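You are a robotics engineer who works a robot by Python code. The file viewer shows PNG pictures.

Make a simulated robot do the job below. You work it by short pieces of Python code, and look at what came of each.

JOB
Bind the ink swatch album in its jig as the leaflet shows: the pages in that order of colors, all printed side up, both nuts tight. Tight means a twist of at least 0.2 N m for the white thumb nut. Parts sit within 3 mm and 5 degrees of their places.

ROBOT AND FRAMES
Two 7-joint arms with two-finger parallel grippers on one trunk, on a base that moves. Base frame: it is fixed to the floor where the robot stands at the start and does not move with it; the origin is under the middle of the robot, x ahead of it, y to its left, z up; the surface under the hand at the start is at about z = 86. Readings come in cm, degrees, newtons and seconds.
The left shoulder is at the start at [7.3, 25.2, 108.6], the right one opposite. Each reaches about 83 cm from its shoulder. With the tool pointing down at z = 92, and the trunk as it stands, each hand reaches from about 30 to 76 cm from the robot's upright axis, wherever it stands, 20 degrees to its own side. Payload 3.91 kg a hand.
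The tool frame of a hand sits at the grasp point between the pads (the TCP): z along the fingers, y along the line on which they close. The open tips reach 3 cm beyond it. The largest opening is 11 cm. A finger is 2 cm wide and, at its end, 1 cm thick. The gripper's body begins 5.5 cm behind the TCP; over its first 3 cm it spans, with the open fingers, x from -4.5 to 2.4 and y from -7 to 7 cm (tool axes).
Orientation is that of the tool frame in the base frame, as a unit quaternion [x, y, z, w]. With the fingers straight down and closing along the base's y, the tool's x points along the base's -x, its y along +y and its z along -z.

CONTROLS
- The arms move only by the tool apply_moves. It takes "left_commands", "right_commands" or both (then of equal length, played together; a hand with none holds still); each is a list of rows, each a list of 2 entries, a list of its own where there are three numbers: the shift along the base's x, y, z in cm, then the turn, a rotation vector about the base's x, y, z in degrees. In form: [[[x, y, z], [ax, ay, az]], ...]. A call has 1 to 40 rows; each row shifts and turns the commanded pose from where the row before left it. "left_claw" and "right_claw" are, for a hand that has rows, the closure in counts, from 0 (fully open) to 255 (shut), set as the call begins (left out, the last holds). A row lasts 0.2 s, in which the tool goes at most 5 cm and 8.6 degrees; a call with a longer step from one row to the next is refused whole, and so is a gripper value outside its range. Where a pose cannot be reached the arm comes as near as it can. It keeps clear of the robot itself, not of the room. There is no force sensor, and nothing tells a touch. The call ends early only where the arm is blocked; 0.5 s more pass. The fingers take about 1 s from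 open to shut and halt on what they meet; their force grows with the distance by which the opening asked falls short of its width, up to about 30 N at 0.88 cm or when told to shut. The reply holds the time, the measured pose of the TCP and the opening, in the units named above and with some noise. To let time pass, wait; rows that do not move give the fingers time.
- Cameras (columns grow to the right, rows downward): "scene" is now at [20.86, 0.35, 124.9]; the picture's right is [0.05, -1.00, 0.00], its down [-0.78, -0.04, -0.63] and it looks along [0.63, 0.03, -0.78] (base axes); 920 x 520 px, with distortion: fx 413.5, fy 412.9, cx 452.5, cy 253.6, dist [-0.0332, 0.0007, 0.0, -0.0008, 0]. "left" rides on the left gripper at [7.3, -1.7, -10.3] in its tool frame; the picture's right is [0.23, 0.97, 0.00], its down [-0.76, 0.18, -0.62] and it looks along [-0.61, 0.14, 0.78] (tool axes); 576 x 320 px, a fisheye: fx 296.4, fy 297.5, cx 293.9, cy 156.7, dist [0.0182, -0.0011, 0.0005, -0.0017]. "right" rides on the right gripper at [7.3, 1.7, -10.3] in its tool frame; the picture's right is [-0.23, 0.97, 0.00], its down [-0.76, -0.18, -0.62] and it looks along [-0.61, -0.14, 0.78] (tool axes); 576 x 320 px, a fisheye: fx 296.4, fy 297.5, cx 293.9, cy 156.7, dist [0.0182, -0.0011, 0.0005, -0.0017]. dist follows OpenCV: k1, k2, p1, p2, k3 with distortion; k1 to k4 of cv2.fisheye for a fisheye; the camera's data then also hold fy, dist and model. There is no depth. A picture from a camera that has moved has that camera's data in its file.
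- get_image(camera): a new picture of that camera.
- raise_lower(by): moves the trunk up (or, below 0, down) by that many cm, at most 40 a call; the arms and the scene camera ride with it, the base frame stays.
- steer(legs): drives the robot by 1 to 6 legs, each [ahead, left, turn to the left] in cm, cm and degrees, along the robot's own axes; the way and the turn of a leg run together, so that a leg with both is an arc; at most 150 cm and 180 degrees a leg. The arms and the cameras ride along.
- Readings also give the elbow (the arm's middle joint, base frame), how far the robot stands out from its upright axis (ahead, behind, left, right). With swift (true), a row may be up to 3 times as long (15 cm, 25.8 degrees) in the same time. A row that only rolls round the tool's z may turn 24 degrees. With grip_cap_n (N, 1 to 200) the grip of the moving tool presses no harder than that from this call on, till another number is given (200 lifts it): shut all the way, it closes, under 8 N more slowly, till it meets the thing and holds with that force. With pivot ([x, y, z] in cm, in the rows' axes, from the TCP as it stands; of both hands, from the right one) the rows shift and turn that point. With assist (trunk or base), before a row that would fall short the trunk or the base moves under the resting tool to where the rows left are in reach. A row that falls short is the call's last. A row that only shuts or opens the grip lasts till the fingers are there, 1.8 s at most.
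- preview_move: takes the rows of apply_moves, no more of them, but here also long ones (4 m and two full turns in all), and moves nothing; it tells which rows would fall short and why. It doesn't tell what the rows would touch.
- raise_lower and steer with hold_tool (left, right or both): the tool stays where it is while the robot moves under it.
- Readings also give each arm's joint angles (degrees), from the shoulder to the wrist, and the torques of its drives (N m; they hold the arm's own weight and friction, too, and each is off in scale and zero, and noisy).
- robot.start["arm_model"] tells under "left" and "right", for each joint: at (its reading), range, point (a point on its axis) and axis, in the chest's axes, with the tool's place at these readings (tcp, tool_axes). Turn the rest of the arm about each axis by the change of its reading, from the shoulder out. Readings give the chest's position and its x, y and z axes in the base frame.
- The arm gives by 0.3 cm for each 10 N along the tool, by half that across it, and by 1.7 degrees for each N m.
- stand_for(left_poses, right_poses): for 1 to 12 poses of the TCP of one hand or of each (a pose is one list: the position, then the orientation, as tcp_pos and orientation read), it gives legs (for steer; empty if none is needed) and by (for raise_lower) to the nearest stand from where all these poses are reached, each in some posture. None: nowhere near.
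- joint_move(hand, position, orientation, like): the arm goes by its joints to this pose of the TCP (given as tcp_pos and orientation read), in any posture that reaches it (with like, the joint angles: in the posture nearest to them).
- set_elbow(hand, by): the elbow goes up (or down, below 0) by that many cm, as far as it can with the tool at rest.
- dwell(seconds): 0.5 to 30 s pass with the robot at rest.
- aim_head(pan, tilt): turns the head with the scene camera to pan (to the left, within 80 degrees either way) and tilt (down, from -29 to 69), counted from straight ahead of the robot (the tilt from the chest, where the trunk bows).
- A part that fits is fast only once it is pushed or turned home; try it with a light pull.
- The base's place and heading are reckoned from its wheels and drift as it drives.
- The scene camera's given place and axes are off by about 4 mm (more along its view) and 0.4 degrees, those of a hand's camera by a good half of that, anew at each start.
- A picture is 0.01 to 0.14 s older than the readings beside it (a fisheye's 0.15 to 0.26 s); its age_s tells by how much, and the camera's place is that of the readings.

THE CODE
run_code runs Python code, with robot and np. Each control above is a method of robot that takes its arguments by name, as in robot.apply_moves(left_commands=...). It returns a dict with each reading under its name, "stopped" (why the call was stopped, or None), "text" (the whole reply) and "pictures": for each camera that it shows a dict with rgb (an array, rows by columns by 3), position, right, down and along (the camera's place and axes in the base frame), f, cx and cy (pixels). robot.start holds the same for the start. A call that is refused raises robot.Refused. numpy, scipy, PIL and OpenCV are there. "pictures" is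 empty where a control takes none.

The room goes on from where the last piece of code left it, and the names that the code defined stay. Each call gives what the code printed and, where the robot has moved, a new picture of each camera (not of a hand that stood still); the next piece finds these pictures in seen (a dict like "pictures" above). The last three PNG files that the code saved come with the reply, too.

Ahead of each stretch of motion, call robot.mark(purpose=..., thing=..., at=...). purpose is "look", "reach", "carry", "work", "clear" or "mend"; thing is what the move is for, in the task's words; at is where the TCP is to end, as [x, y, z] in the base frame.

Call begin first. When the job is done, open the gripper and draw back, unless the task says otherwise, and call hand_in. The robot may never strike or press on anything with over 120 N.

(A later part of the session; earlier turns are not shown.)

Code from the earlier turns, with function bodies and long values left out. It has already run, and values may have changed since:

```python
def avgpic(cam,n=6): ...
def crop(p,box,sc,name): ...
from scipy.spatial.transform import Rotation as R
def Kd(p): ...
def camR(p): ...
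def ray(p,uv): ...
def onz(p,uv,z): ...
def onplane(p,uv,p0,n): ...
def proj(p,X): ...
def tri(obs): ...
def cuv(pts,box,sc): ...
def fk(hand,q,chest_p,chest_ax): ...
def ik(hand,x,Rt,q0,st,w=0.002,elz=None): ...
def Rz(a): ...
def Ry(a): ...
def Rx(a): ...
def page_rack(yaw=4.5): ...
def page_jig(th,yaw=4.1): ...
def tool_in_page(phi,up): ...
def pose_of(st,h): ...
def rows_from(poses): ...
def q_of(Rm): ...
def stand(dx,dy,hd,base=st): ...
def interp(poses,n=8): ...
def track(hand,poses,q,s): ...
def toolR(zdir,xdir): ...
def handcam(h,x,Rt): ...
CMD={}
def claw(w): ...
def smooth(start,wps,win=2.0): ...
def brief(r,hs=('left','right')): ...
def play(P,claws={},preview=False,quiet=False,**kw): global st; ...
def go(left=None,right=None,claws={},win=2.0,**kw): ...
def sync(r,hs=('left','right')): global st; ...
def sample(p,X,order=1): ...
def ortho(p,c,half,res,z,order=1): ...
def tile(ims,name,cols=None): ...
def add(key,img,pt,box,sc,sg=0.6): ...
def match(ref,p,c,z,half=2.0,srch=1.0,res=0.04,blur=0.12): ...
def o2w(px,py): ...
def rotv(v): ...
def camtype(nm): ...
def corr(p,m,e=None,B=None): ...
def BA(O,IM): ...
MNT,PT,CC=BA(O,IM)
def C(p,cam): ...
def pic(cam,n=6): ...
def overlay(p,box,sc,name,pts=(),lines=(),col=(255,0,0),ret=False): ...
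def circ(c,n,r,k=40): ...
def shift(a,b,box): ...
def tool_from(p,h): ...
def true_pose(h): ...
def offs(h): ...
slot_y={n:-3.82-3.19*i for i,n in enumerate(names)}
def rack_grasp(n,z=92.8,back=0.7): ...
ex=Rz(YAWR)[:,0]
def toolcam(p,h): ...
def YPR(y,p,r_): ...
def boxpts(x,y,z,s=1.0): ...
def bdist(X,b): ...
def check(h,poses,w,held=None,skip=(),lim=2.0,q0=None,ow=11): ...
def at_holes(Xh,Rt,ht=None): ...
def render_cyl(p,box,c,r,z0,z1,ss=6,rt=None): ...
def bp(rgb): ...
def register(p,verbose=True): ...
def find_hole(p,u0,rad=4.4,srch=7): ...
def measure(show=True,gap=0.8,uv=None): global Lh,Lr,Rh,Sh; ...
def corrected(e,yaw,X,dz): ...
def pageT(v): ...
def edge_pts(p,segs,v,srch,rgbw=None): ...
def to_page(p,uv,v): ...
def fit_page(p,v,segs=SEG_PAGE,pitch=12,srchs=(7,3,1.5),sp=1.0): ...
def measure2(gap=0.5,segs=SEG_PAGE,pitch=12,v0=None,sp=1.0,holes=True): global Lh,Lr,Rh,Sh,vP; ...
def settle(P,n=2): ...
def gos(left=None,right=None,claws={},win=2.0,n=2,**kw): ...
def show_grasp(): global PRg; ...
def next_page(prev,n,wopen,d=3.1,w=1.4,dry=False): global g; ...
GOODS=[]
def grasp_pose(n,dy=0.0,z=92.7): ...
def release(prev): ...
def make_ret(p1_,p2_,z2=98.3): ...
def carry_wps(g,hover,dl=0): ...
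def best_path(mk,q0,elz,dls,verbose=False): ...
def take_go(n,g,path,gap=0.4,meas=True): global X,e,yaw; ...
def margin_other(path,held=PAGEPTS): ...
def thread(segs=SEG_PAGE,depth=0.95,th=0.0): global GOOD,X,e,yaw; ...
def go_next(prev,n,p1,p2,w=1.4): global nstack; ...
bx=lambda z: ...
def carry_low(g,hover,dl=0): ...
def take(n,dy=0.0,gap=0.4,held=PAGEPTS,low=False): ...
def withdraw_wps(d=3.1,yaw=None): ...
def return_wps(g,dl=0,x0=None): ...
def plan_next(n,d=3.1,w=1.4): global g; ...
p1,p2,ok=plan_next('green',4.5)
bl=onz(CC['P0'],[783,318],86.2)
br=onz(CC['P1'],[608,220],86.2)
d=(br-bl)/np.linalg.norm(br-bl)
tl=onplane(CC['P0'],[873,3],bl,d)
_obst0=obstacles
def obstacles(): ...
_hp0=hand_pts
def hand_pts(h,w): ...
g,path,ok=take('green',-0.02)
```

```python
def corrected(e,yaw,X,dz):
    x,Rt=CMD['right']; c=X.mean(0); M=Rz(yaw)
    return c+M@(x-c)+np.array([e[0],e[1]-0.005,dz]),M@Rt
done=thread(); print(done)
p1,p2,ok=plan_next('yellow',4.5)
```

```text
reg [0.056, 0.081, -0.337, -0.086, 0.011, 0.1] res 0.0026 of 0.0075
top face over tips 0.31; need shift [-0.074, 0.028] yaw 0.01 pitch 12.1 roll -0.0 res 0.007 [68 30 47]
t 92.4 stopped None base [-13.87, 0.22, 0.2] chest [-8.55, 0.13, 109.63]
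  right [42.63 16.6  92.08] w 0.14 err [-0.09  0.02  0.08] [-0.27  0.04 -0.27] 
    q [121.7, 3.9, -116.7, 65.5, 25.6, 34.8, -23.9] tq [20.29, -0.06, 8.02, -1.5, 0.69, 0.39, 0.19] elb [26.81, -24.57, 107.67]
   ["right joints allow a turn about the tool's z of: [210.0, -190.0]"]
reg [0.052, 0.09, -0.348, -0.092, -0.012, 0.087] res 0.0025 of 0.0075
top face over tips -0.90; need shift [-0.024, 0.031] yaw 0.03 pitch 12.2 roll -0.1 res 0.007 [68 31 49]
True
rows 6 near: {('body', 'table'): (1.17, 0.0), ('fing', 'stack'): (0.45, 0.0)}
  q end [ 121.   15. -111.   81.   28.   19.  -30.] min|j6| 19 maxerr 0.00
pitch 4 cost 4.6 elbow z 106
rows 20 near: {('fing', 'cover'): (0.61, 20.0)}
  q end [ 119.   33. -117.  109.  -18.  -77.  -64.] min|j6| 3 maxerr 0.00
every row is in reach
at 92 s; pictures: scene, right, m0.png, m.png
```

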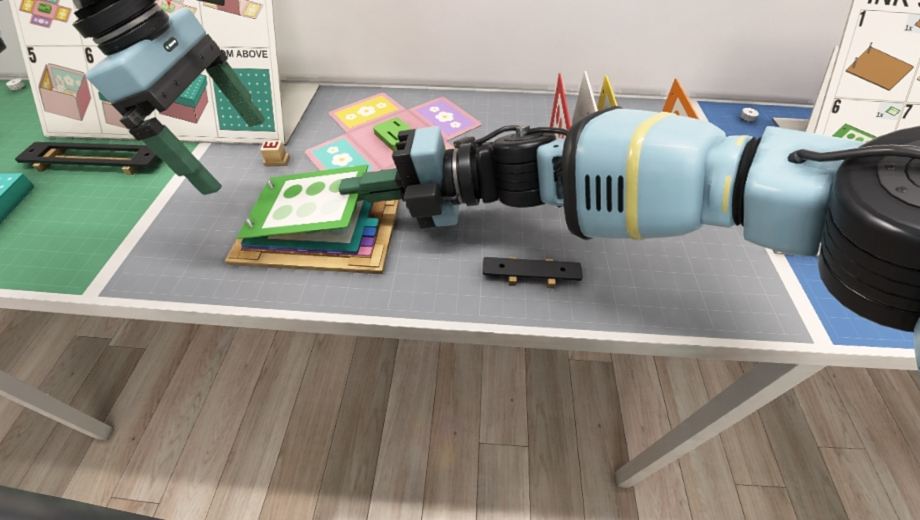

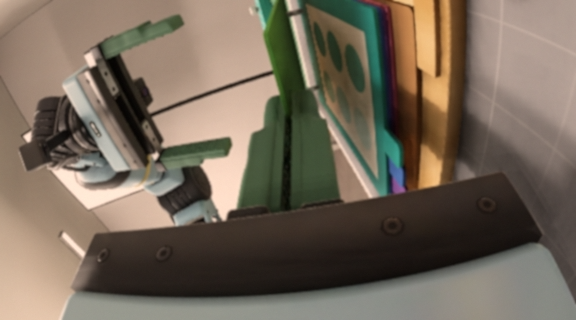

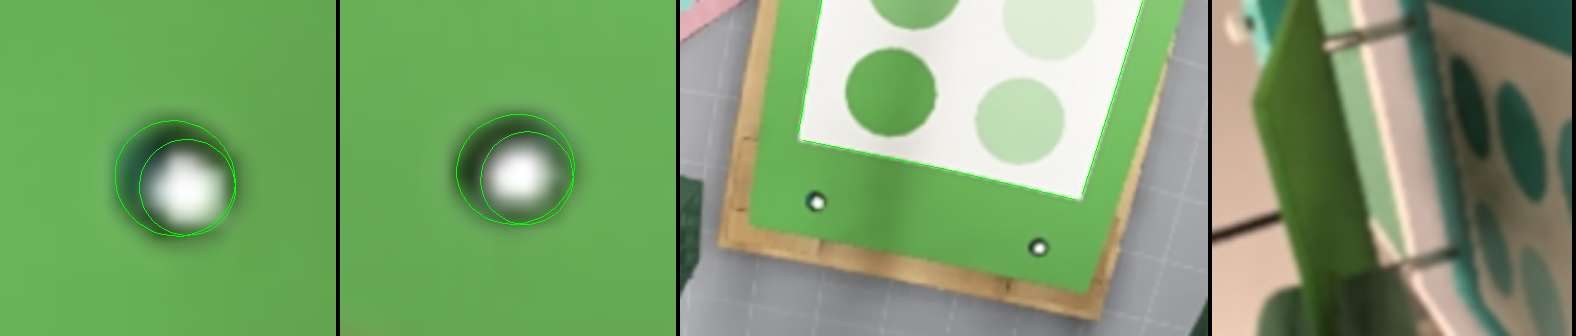

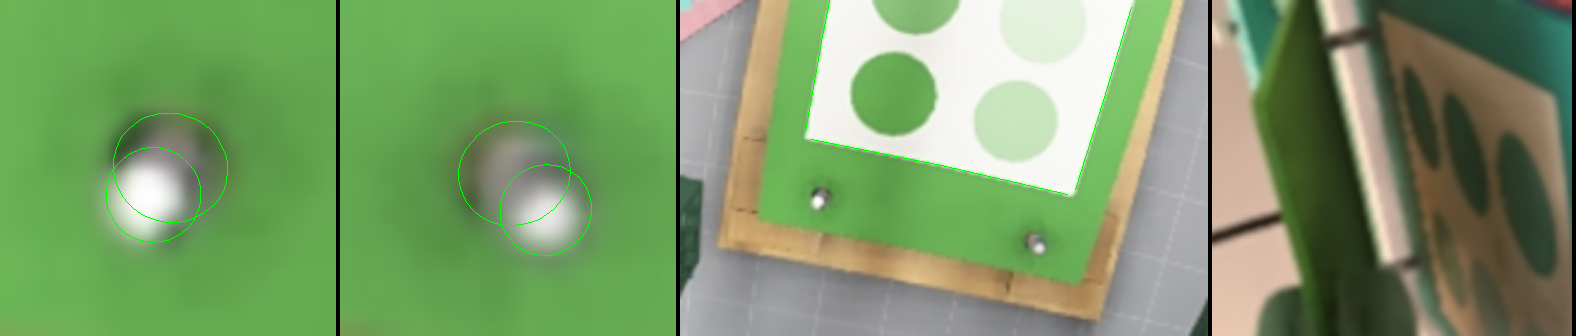

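```python
if ok and done: go_next('green','yellow',p1,p2)
```

```text
t 99.5 stopped None base [-13.87, 0.22, 0.2] chest [-8.55, 0.03, 109.43]
  right [ 49.5  -13.31  92.81] w 1.37 err [-0.11  0.12  0.11] [ 0.16 -0.08 -0.09] 
    q [118.5, 33.5, -115.4, 109.8, -17.6, -77.3, -64.9] tq [15.9, -0.57, 8.07, 0.77, -0.8, -0.38, 0.12] elb [22.61, -41.18, 105.79]
   ["right joints allow a turn about the tool's z of: [350.0, -130.0]"]
at 100 s; pictures: scene, right, r.png, g.png, a.png
```

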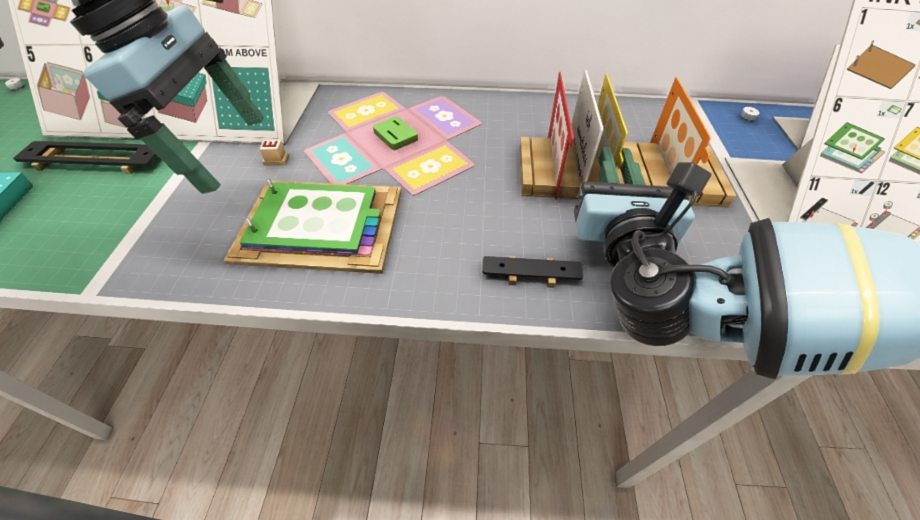

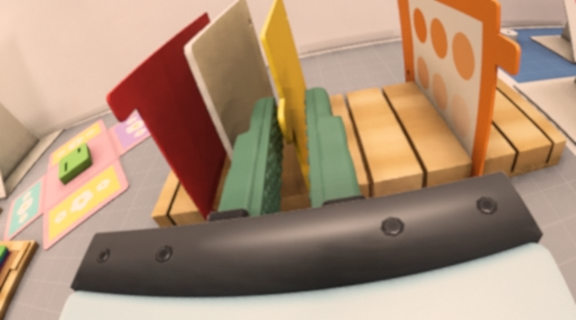

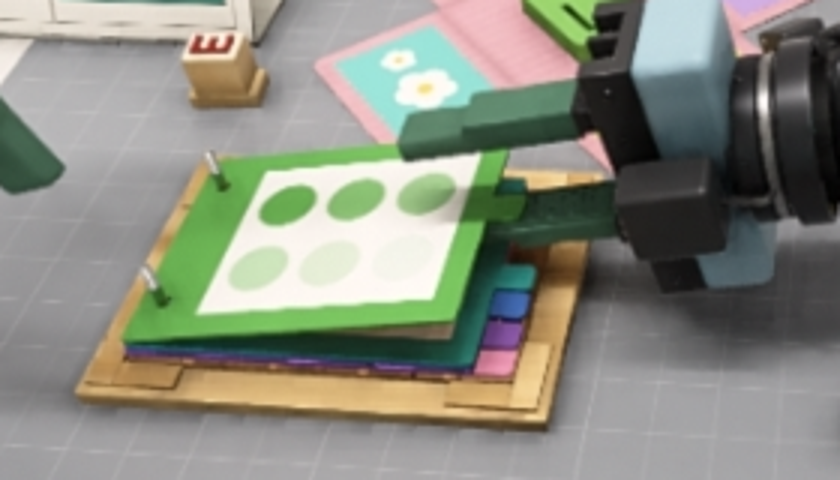

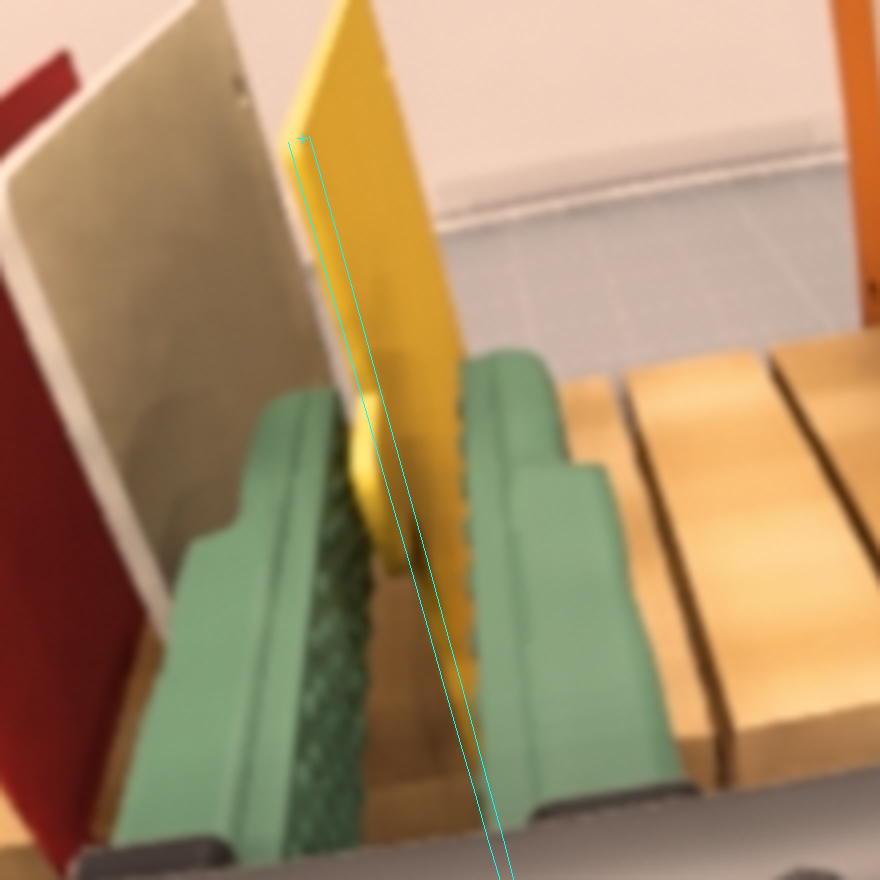

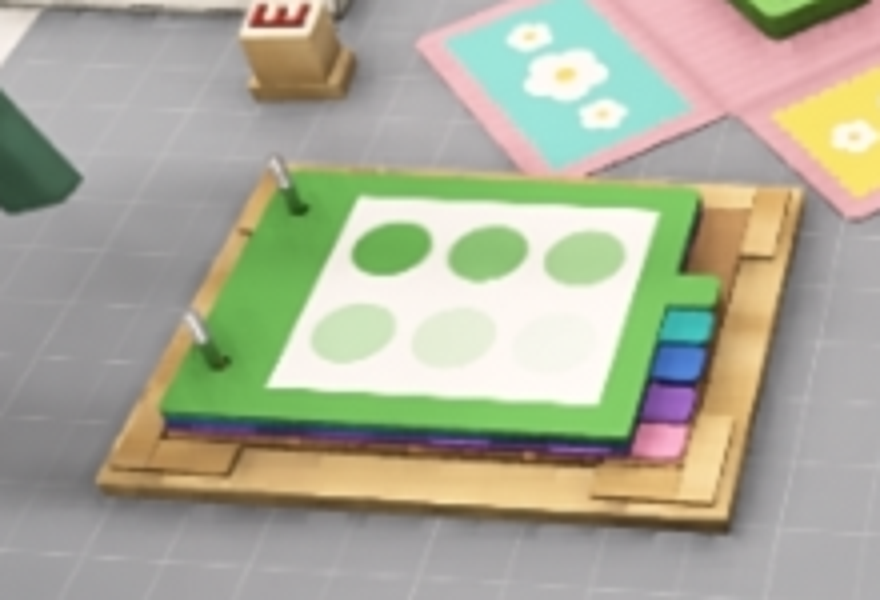

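```python
e_,y_,X_=measure2(-2.15,pitch=0,holes=False)
g,path,ok=take('yellow',-0.08)
if ok: take_go('yellow',g,path)
```

```text
reg [0.044, 0.092, -0.328, -0.097, -0.034, 0.099] res 0.0025 of 0.0075
top face over tips -2.13; need shift [-0.033, 0.122] yaw -0.07 pitch 0.1 roll -0.0 res 0.008 [68 32 50]
pitch 0 cost 3.0 elbow z 109
rows 25 near: {('fing', 'cover'): (1.29, 3.0), ('held', 'table'): (0.3, 0.0), ('held', 't0'): (0.46, 25.0), ('held', 't1'): (0.33, 25.0)}
  q end [ 124.    4. -118.   66.   28.   35.  -24.] min|j6| 0 maxerr 0.00
to left hand 4.0
held margin 1.72
every row is in reach
width 0.15
t 106.1 stopped None base [-13.87, 0.22, 0.2] chest [-8.39, -0.03, 109.28]
  right [42.6  16.6  93.58] w 0.15 err [-0.12  0.02 -0.08] [-0.19  0.24  0.03] 
    q [124.8, 4.2, -117.9, 67.0, 28.0, 35.3, -23.5] tq [20.34, -0.17, 7.77, -1.99, 0.61, 0.6, 0.17] elb [26.56, -24.83, 109.19]
   ["right joints allow a turn about the tool's z of: [210.0, -190.0]"]
reg [0.055, 0.08, -0.331, -0.095, -0.008, 0.087] res 0.0025 of 0.0075
top face over tips 0.67; need shift [0.111, 0.03] yaw 0.02 pitch 12.1 roll 0.1 res 0.007 [68 30 48]
  holes in page frame [[0.027, -3.456], [-0.016, 3.474]]
at 106 s; pictures: scene, right, m.png
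```

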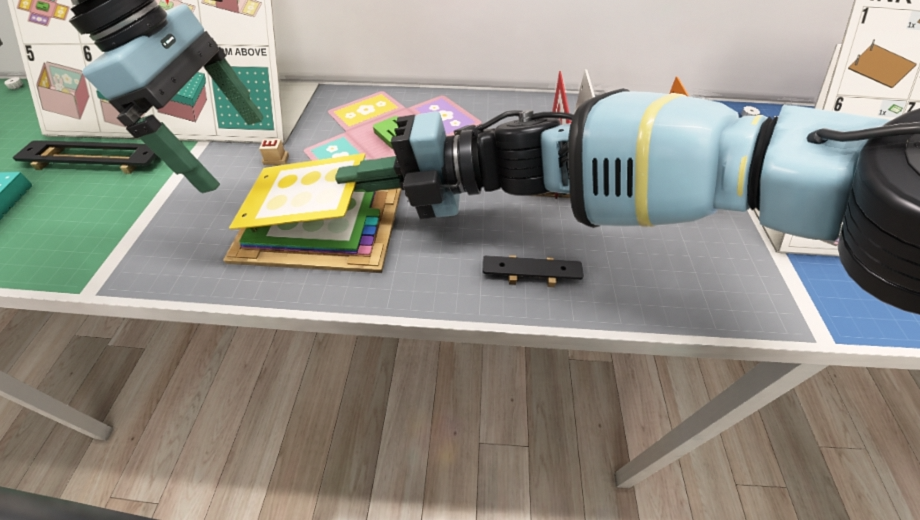

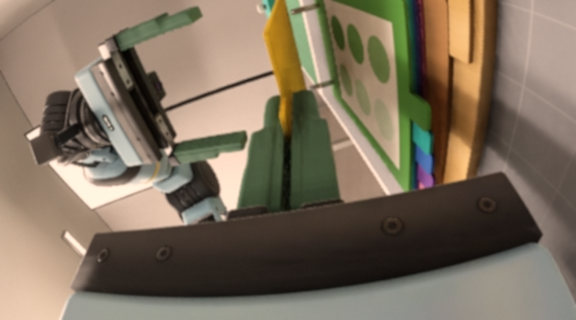

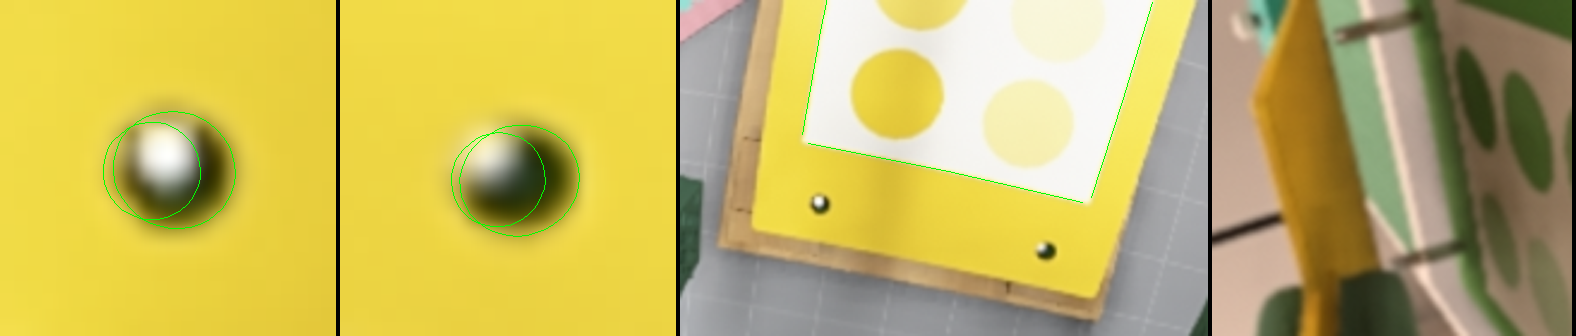

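```python
done=thread(); print(done)
p1,p2,ok=plan_next('orange',4.5)
```

```text
reg [0.05, 0.089, -0.346, -0.091, -0.006, 0.09] res 0.0026 of 0.0075
top face over tips 0.30; need shift [0.04, -0.049] yaw -0.51 pitch 12.0 roll 0.0 res 0.007 [68 31 48]
t 109.1 stopped None base [-13.87, 0.22, 0.2] chest [-8.39, -0.03, 109.28]
  right [42.6  16.71 92.17] w 0.15 err [-0.15  0.18  0.1 ] [-0.12  0.37  0.19] 
    q [122.8, 3.9, -117.5, 66.1, 27.5, 34.8, -24.7] tq [19.91, 0.24, 7.67, -1.67, 0.65, 0.52, 0.17] elb [26.54, -24.84, 107.91]
   ["right joints allow a turn about the tool's z of: [210.0, -190.0]"]
reg [0.05, 0.08, -0.343, -0.092, -0.009, 0.087] res 0.0025 of 0.0075
top face over tips -0.90; need shift [0.03, -0.049] yaw 0.01 pitch 12.0 roll 0.0 res 0.007 [68 32 50]
True
rows 6 near: {('fing', 'stack'): (0.53, 0.0)}
  q end [ 121.   15. -111.   82.   31.   18.  -32.] min|j6| 18 maxerr 0.00
pitch 6 cost 4.5 elbow z 106
rows 20 near: {}
  q end [ 119.   48. -116.  112.  -24.  -66.  -62.] min|j6| 2 maxerr 0.00
every row is in reach
at 109 s; pictures: scene, right, m0.png, m.png
```

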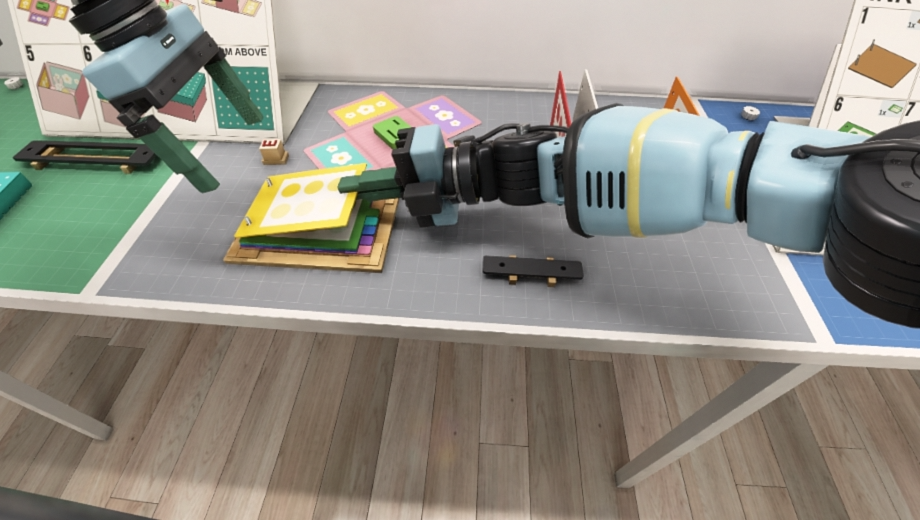

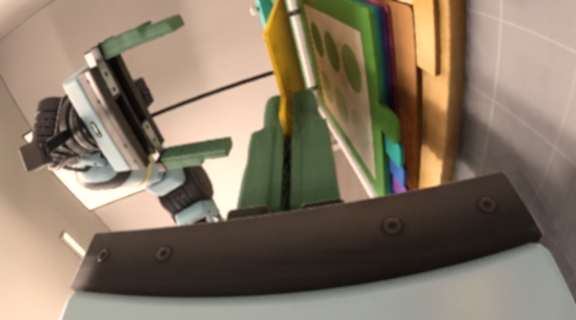

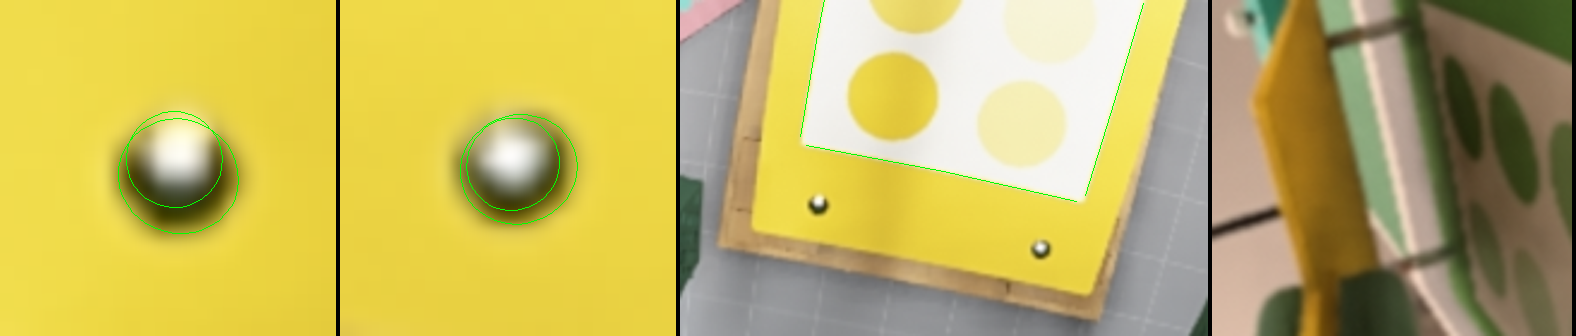

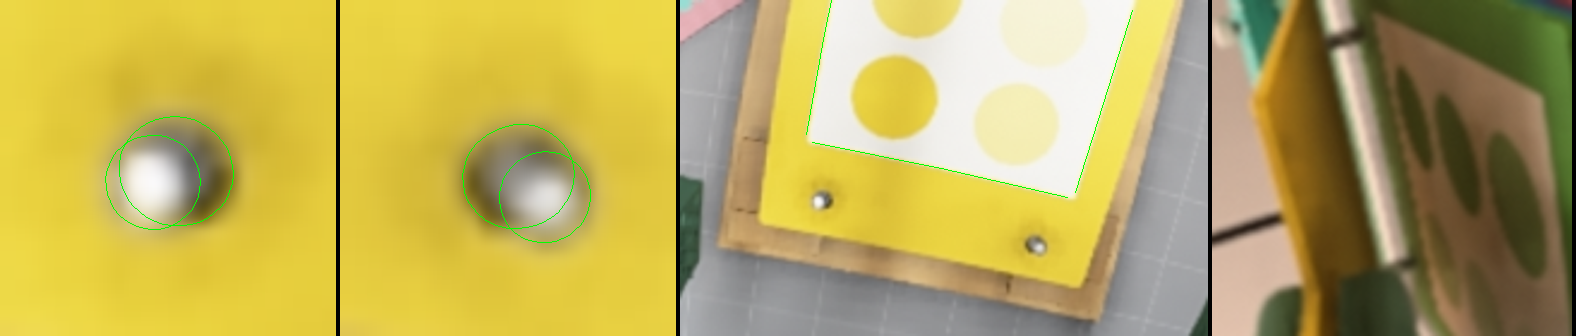

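```python
if ok and done: go_next('yellow','orange',p1,p2)
```

```text
t 116.1 stopped None base [-13.87, 0.22, 0.2] chest [-8.57, 0.03, 109.6]
  right [ 50.17 -22.92  92.68] w 1.35 err [-0.02  0.08 -0.02] [ 0.09 -0.16 -0.18] 
    q [118.1, 48.4, -115.4, 111.3, -24.8, -65.5, -62.5] tq [15.2, -0.26, 8.7, 1.0, -0.68, -0.34, 0.14] elb [17.01, -48.21, 106.28]
   ["right joints allow a turn about the tool's z of: [360.0, -130.0]"]
at 116 s; pictures: scene, right, r.png, g.png, a.png
```

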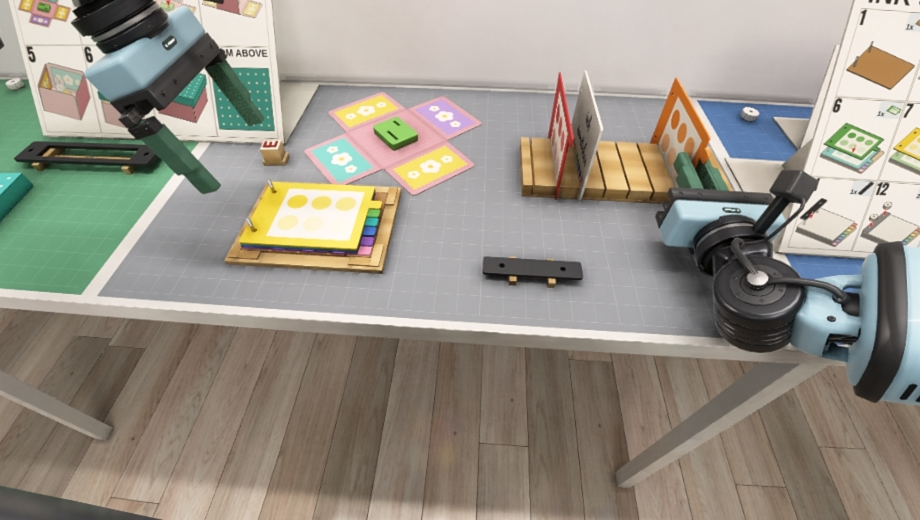

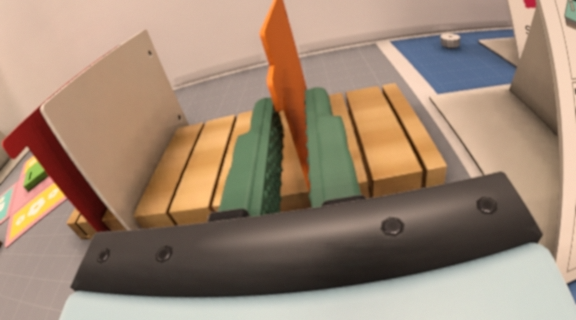

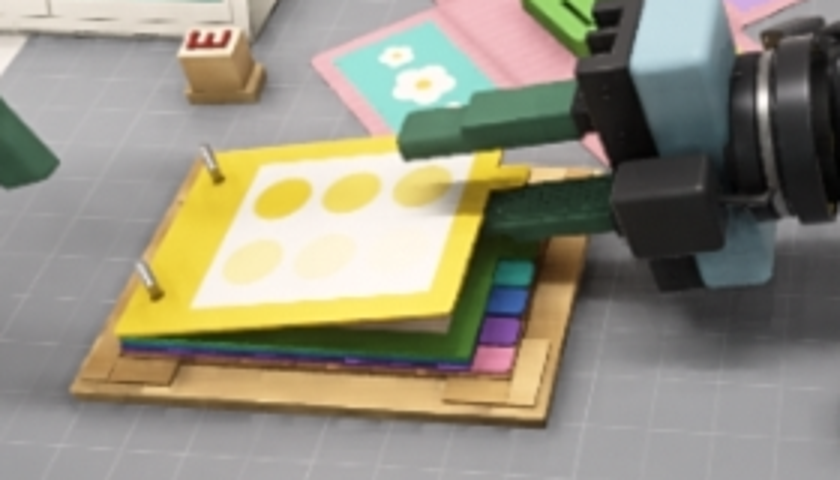

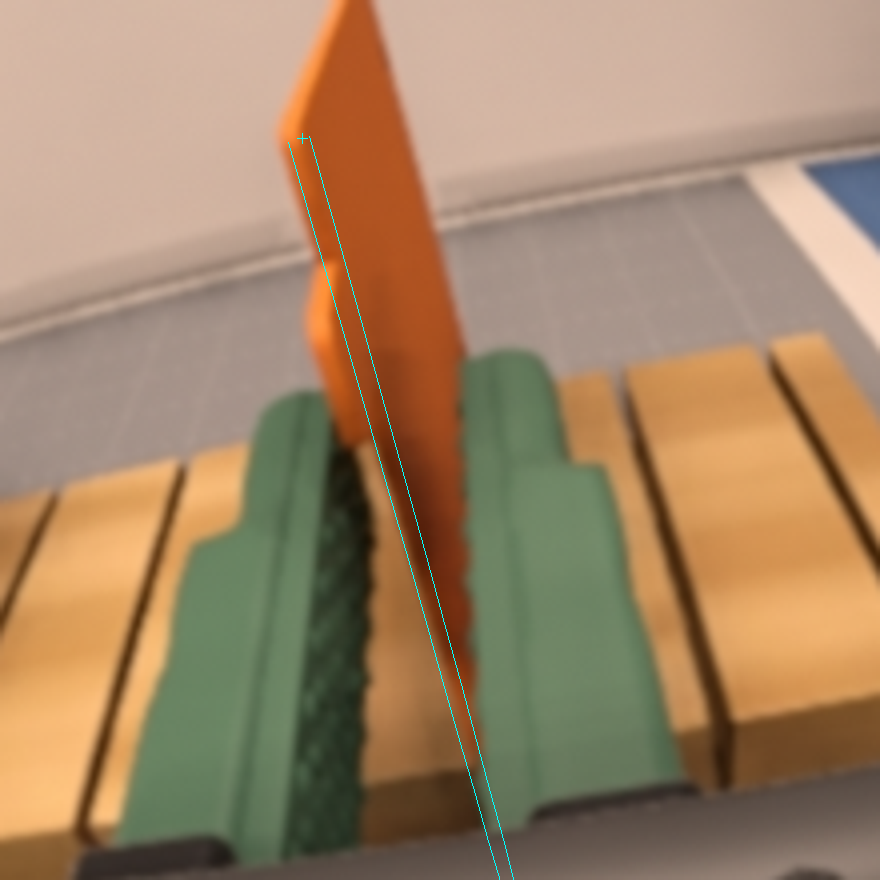

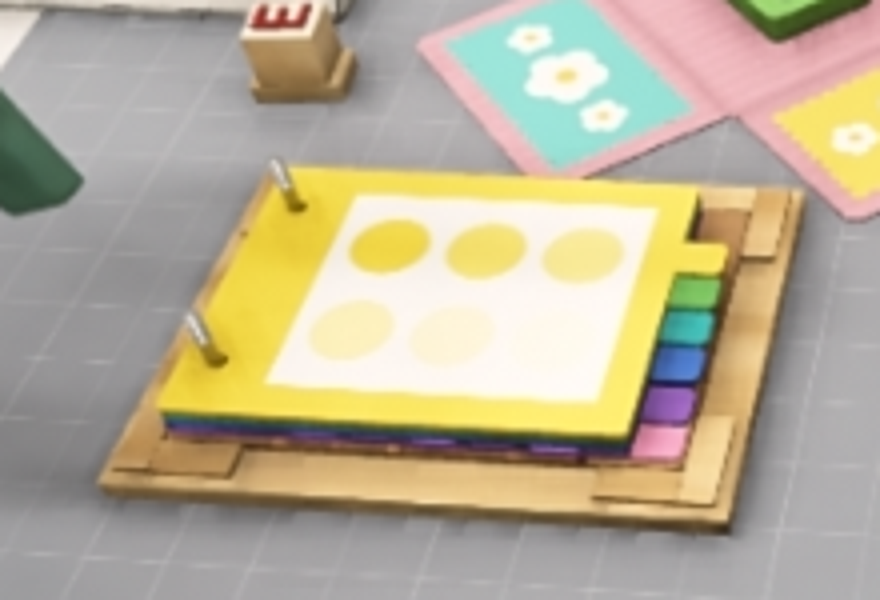

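```python
def meanpose(L):
    return np.mean([a[0] for a in L],0),R.from_matrix(np.array([a[1] for a in L])).mean().as_matrix()
GOOD=meanpose(GOODS); print(GOOD[0])
g,path,ok=take('orange',-0.06)
if ok: take_go('orange',g,path)
```

```text
[42.7  16.63 93.27]
pitch 2 cost 3.2 elbow z 109
rows 24 near: {('held', 'table'): (0.3, 0.0), ('held', 't0'): (0.48, 24.0), ('held', 't1'): (0.35, 24.0)}
  q end [ 124.    4. -118.   67.   28.   35.  -24.] min|j6| 3 maxerr 0.00
to left hand 4.2
held margin 1.77
every row is in reach
width 0.12
t 122.2 stopped None base [-13.87, 0.22, 0.2] chest [-8.51, 0.07, 109.67]
  right [42.66 16.69 93.75] w 0.12 err [-0.04  0.06  0.08] [-0.27 -0.03  0.02] 
    q [124.4, 3.9, -118.0, 66.9, 28.3, 35.0, -24.0] tq [19.49, 0.77, 8.48, -1.12, 0.72, 0.37, 0.1] elb [26.63, -24.74, 109.5]
   ["right joints allow a turn about the tool's z of: [210.0, -190.0]"]
reg [0.05, 0.074, -0.342, -0.078, -0.009, 0.088] res 0.0025 of 0.0075
top face over tips 0.71; need shift [0.022, 0.027] yaw -0.29 pitch 12.0 roll 0.0 res 0.007 [68 30 47]
  holes in page frame [[0.024, -3.464], [-0.033, 3.52]]
at 122 s; pictures: scene, right, m.png
```

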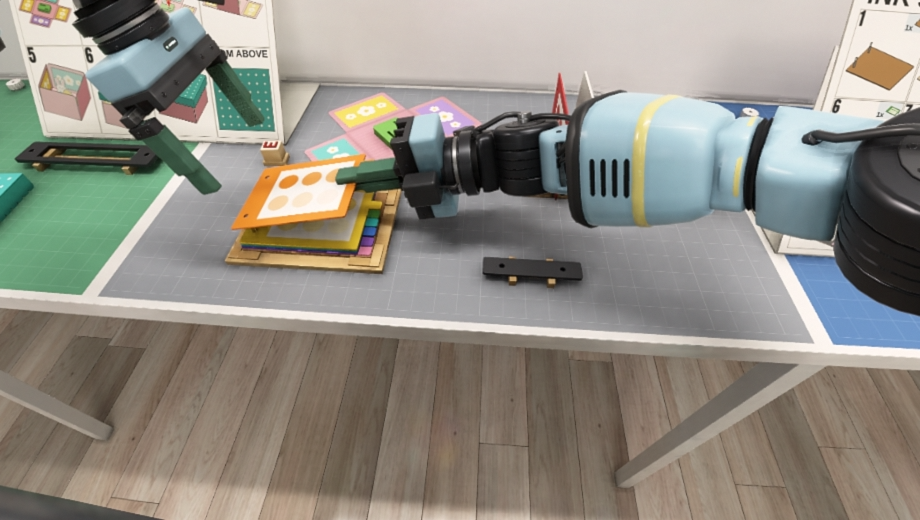

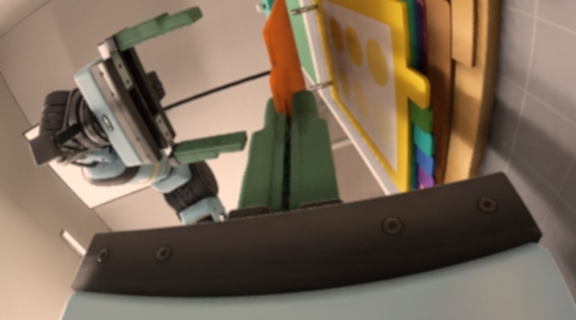

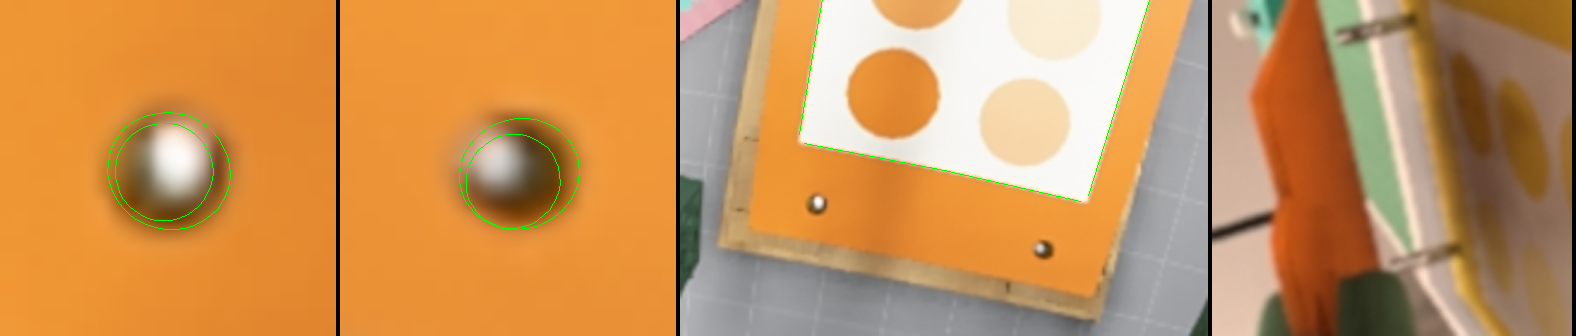

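```python
done=thread(); print(done)
p1,p2,ok=plan_next('red',3.3)
```

```text
t 124.3 stopped None base [-13.87, 0.22, 0.2] chest [-8.52, 0.07, 109.67]
  right [42.61 16.59 92.16] w 0.12 err [-0.04 -0.06  0.15] [-0.18  0.17 -0.12] 
    q [122.3, 3.7, -117.7, 65.9, 27.8, 34.7, -25.2] tq [19.41, 0.51, 8.22, -0.93, 0.75, 0.44, 0.08] elb [26.63, -24.7, 108.07]
   ["right joints allow a turn about the tool's z of: [210.0, -190.0]"]
reg [0.041, 0.088, -0.34, -0.095, -0.005, 0.096] res 0.0026 of 0.0075
top face over tips -0.89; need shift [-0.083, -0.007] yaw 0.10 pitch 12.2 roll -0.0 res 0.007 [68 32 49]
True
rows 5 near: {('body', 'table'): (1.19, 0.0), ('fing', 'stack'): (0.47, 0.0)}
  q end [ 122.   12. -113.   78.   30.   23.  -31.] min|j6| 23 maxerr 0.00
pitch 4 cost 4.8 elbow z 106
rows 20 near: {('body', 'bar'): (0.7, 18.0), ('fing', 'cover'): (0.58, 19.0)}
  q end [ 119.   23. -116.  105.  -13.  -82.  -64.] min|j6| 3 maxerr 0.00
every row is in reach
at 124 s; pictures: scene, right, m.png
```

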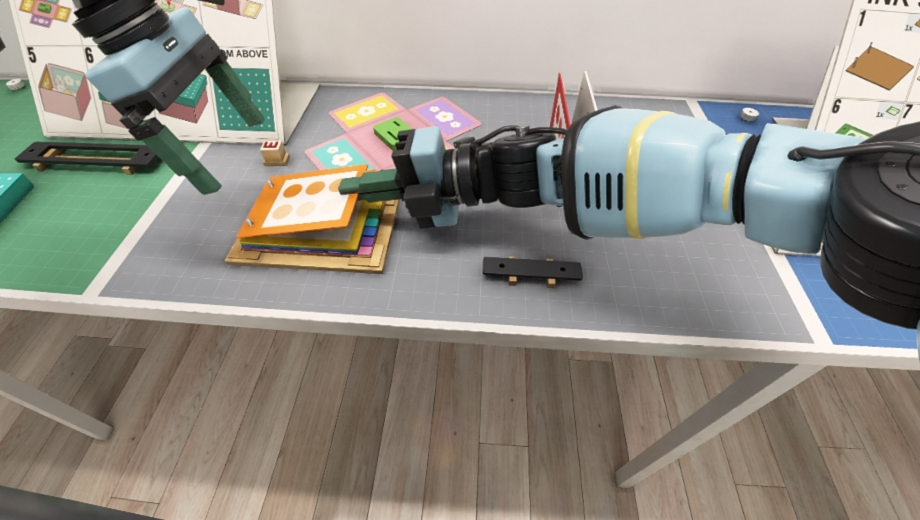

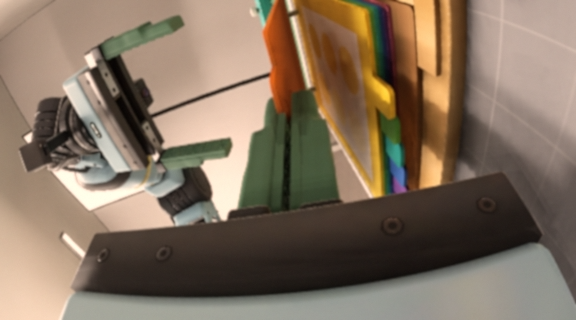

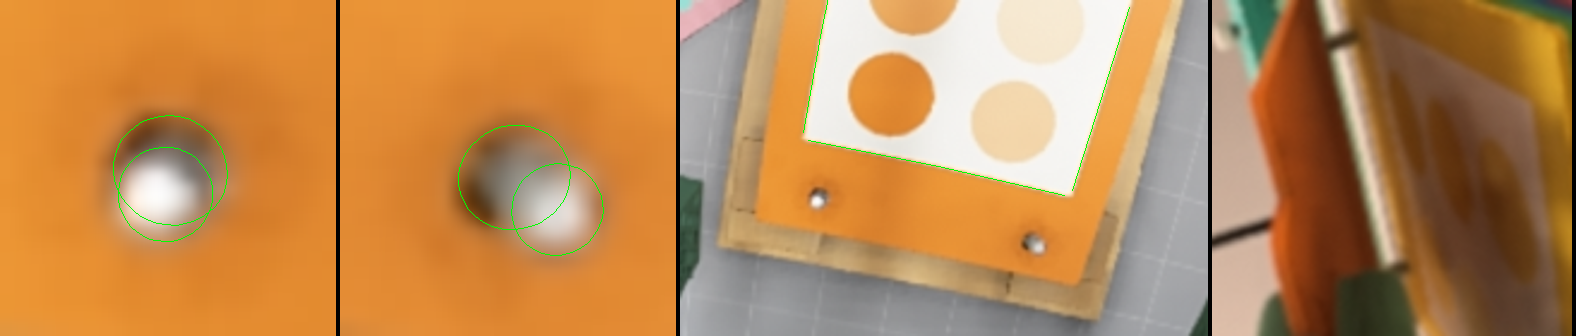

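```python
if ok and done: go_next('orange','red',p1,p2)
```

```text
t 131.1 stopped None base [-13.87, 0.22, 0.2] chest [-8.48, 0.08, 109.5]
  right [49.07 -6.94 92.68] w 1.36 err [-0.14  0.11 -0.02] [ 0.16  0.   -0.1 ] 
    q [118.7, 22.6, -115.5, 105.4, -12.9, -82.8, -64.9] tq [16.53, -0.28, 8.2, 0.74, -0.65, -0.27, 0.05] elb [25.08, -35.41, 106.07]
   ["right joints allow a turn about the tool's z of: [330.0, -140.0]"]
at 131 s; pictures: scene, right, r.png, g.png, a.png
```

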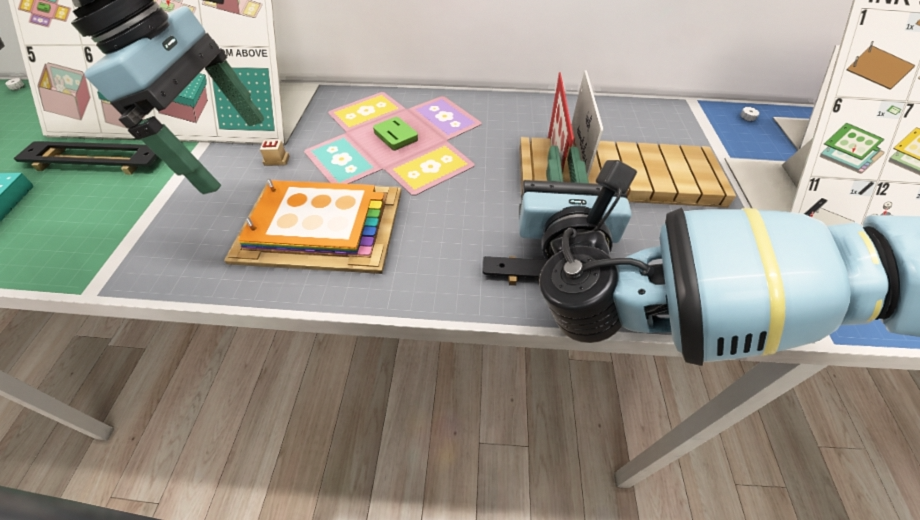

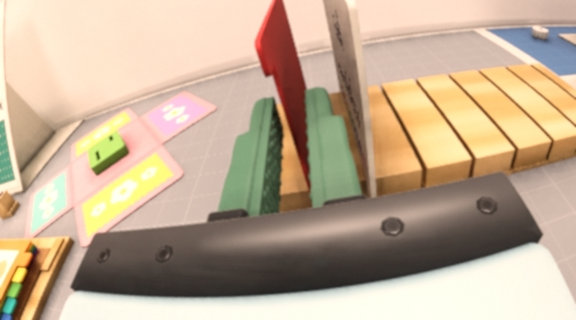

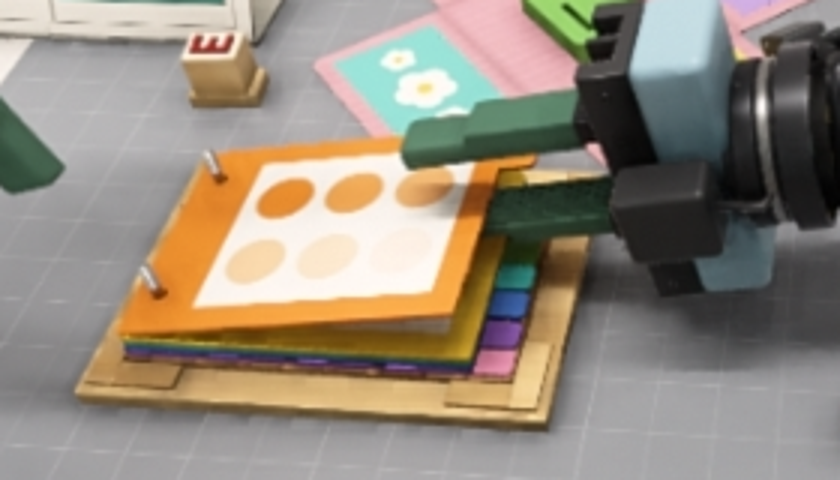

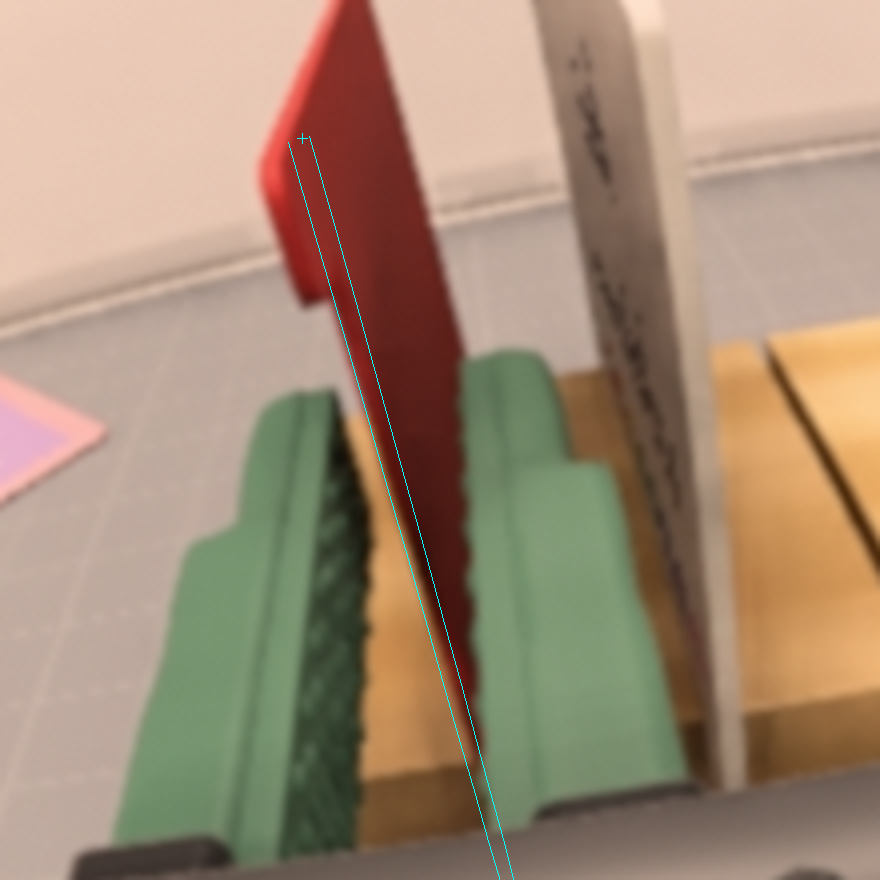

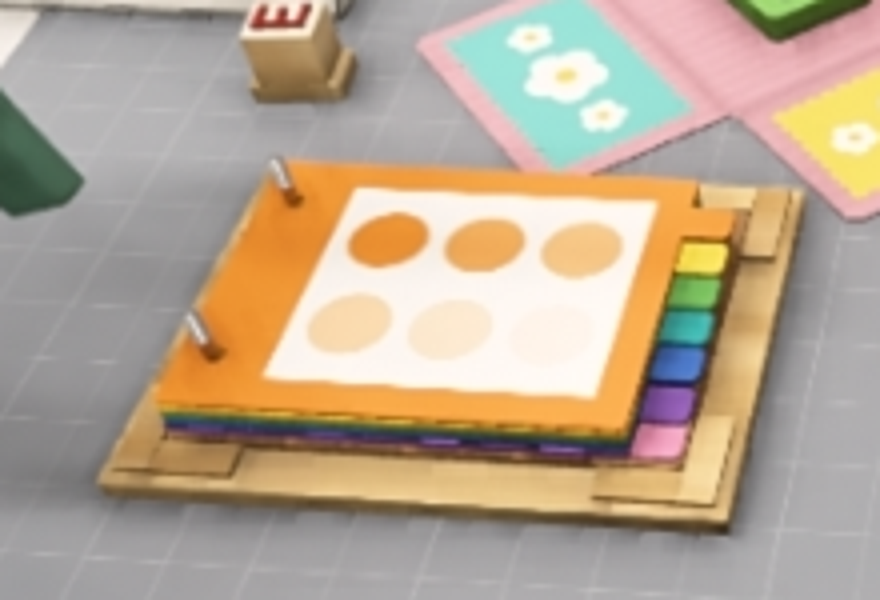

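```python
e_,y_,X_=measure2(-1.73,pitch=0,holes=False)
GOOD=meanpose(GOODS)
g,path,ok=take('red',-0.08,low=True)
if ok: take_go('red',g,path)
```

```text
reg [0.058, 0.098, -0.352, -0.095, 0.011, 0.093] res 0.0024 of 0.0075
top face over tips -1.74; need shift [-0.062, 0.075] yaw -0.06 pitch 0.3 roll -0.0 res 0.007 [68 32 49]
pitch 4 cost 3.1 elbow z 109
rows 22 near: {('body', 'bar'): (0.95, 0.0), ('flange', 'bar'): (1.33, 0.0), ('fing', 'cover'): (1.1, 0.0), ('held', 'table'): (0.3, 0.0), ('held', 't0'): (0.48, 22.0), ('held', 't1'): (0.35, 22.0)}
  q end [ 124.    4. -116.   67.   26.   34.  -23.] min|j6| 3 maxerr 0.00
to left hand 4.6
held margin 1.66
every row is in reach
width 0.09
t 136.8 stopped None base [-13.87, 0.22, 0.2] chest [-8.48, 0.08, 109.47]
  right [42.56 16.66 93.83] w 0.09 err [-0.13  0.02  0.16] [-0.1  -0.13 -0.16] 
    q [124.0, 4.6, -116.3, 67.6, 25.9, 33.9, -22.7] tq [20.02, 0.9, 8.21, -1.26, 0.7, 0.36, 0.14] elb [26.82, -25.02, 108.85]
   ["right joints allow a turn about the tool's z of: [210.0, -190.0]"]
reg [0.059, 0.071, -0.345, -0.073, 0.003, 0.092] res 0.0026 of 0.0075
top face over tips 0.75; need shift [0.038, -0.034] yaw -0.01 pitch 12.1 roll -0.0 res 0.007 [68 30 48]
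  holes in page frame [[0.019, -3.456], [-0.031, 3.483]]
at 137 s; pictures: scene, right, m.png
```

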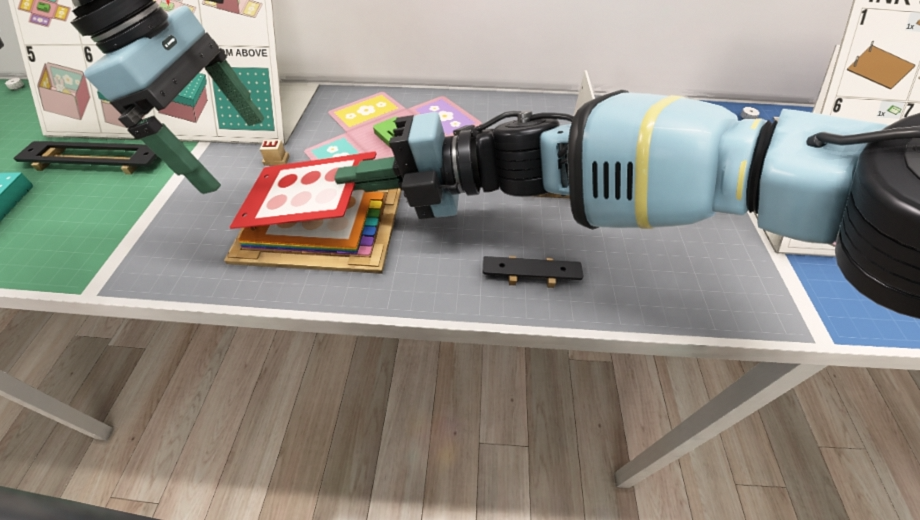

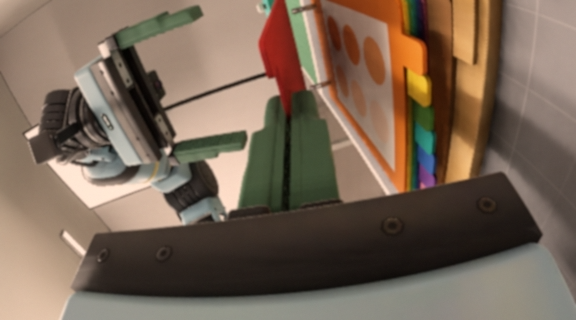

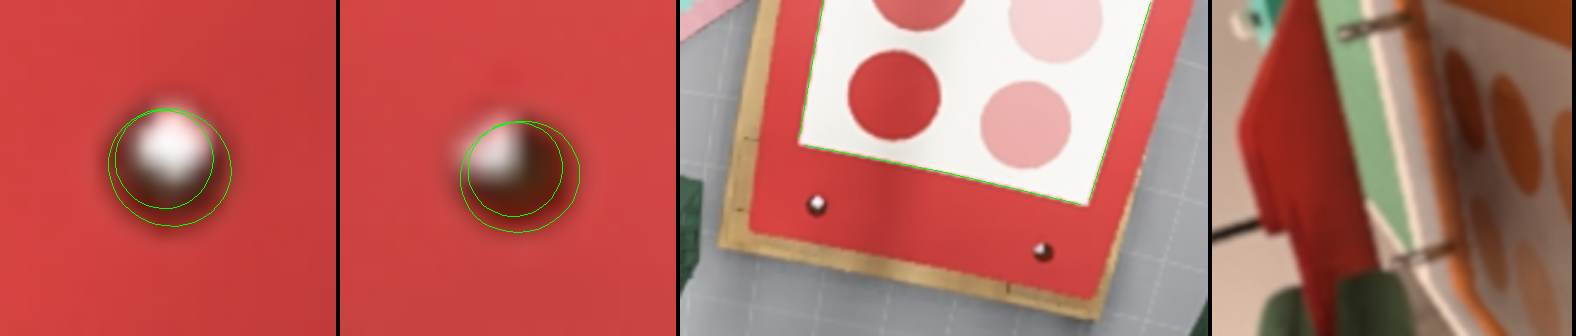

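```python
done=thread(depth=0.9); print(done)
def grasp_pose(n,dy=-0.05,z=92.9):
    y=slot_y[n]; x=49.66+0.0612*(-3.85-y)
    return np.array([x+0.06,y+dy,z])-0.7*ex
p1,p2,ok=plan_next('cover',3.3,w=1.6)
```

```text
t 138.7 stopped None base [-13.87, 0.22, 0.2] chest [-8.48, 0.08, 109.47]
  right [42.72 16.77 92.08] w 0.09 err [-0.01  0.17  0.06] [-0.1  -0.13 -0.16] 
    q [121.7, 4.1, -116.2, 65.8, 25.1, 34.5, -23.8] tq [20.11, -0.41, 7.68, -1.49, 0.72, 0.31, 0.13] elb [26.94, -24.79, 107.36]
   ["right joints allow a turn about the tool's z of: [210.0, -190.0]"]
reg [0.057, 0.088, -0.347, -0.096, 0.006, 0.093] res 0.0025 of 0.0075
top face over tips -0.90; need shift [-0.094, -0.055] yaw 0.04 pitch 12.1 roll -0.0 res 0.007 [68 32 49]
True
rows 5 near: {('body', 'table'): (1.2, 0.0), ('fing', 'stack'): (0.48, 0.0)}
  q end [ 121.   13. -112.   78.   27.   23.  -28.] min|j6| 23 maxerr 0.00
pitch 2 cost 4.7 elbow z 106
rows 20 near: {('body', 'bar'): (0.9, 18.5)}
  q end [ 118.   29. -115.  108.  -16.  -80.  -66.] min|j6| 3 maxerr 0.00
every row is in reach
at 139 s; pictures: scene, right, m.png
```

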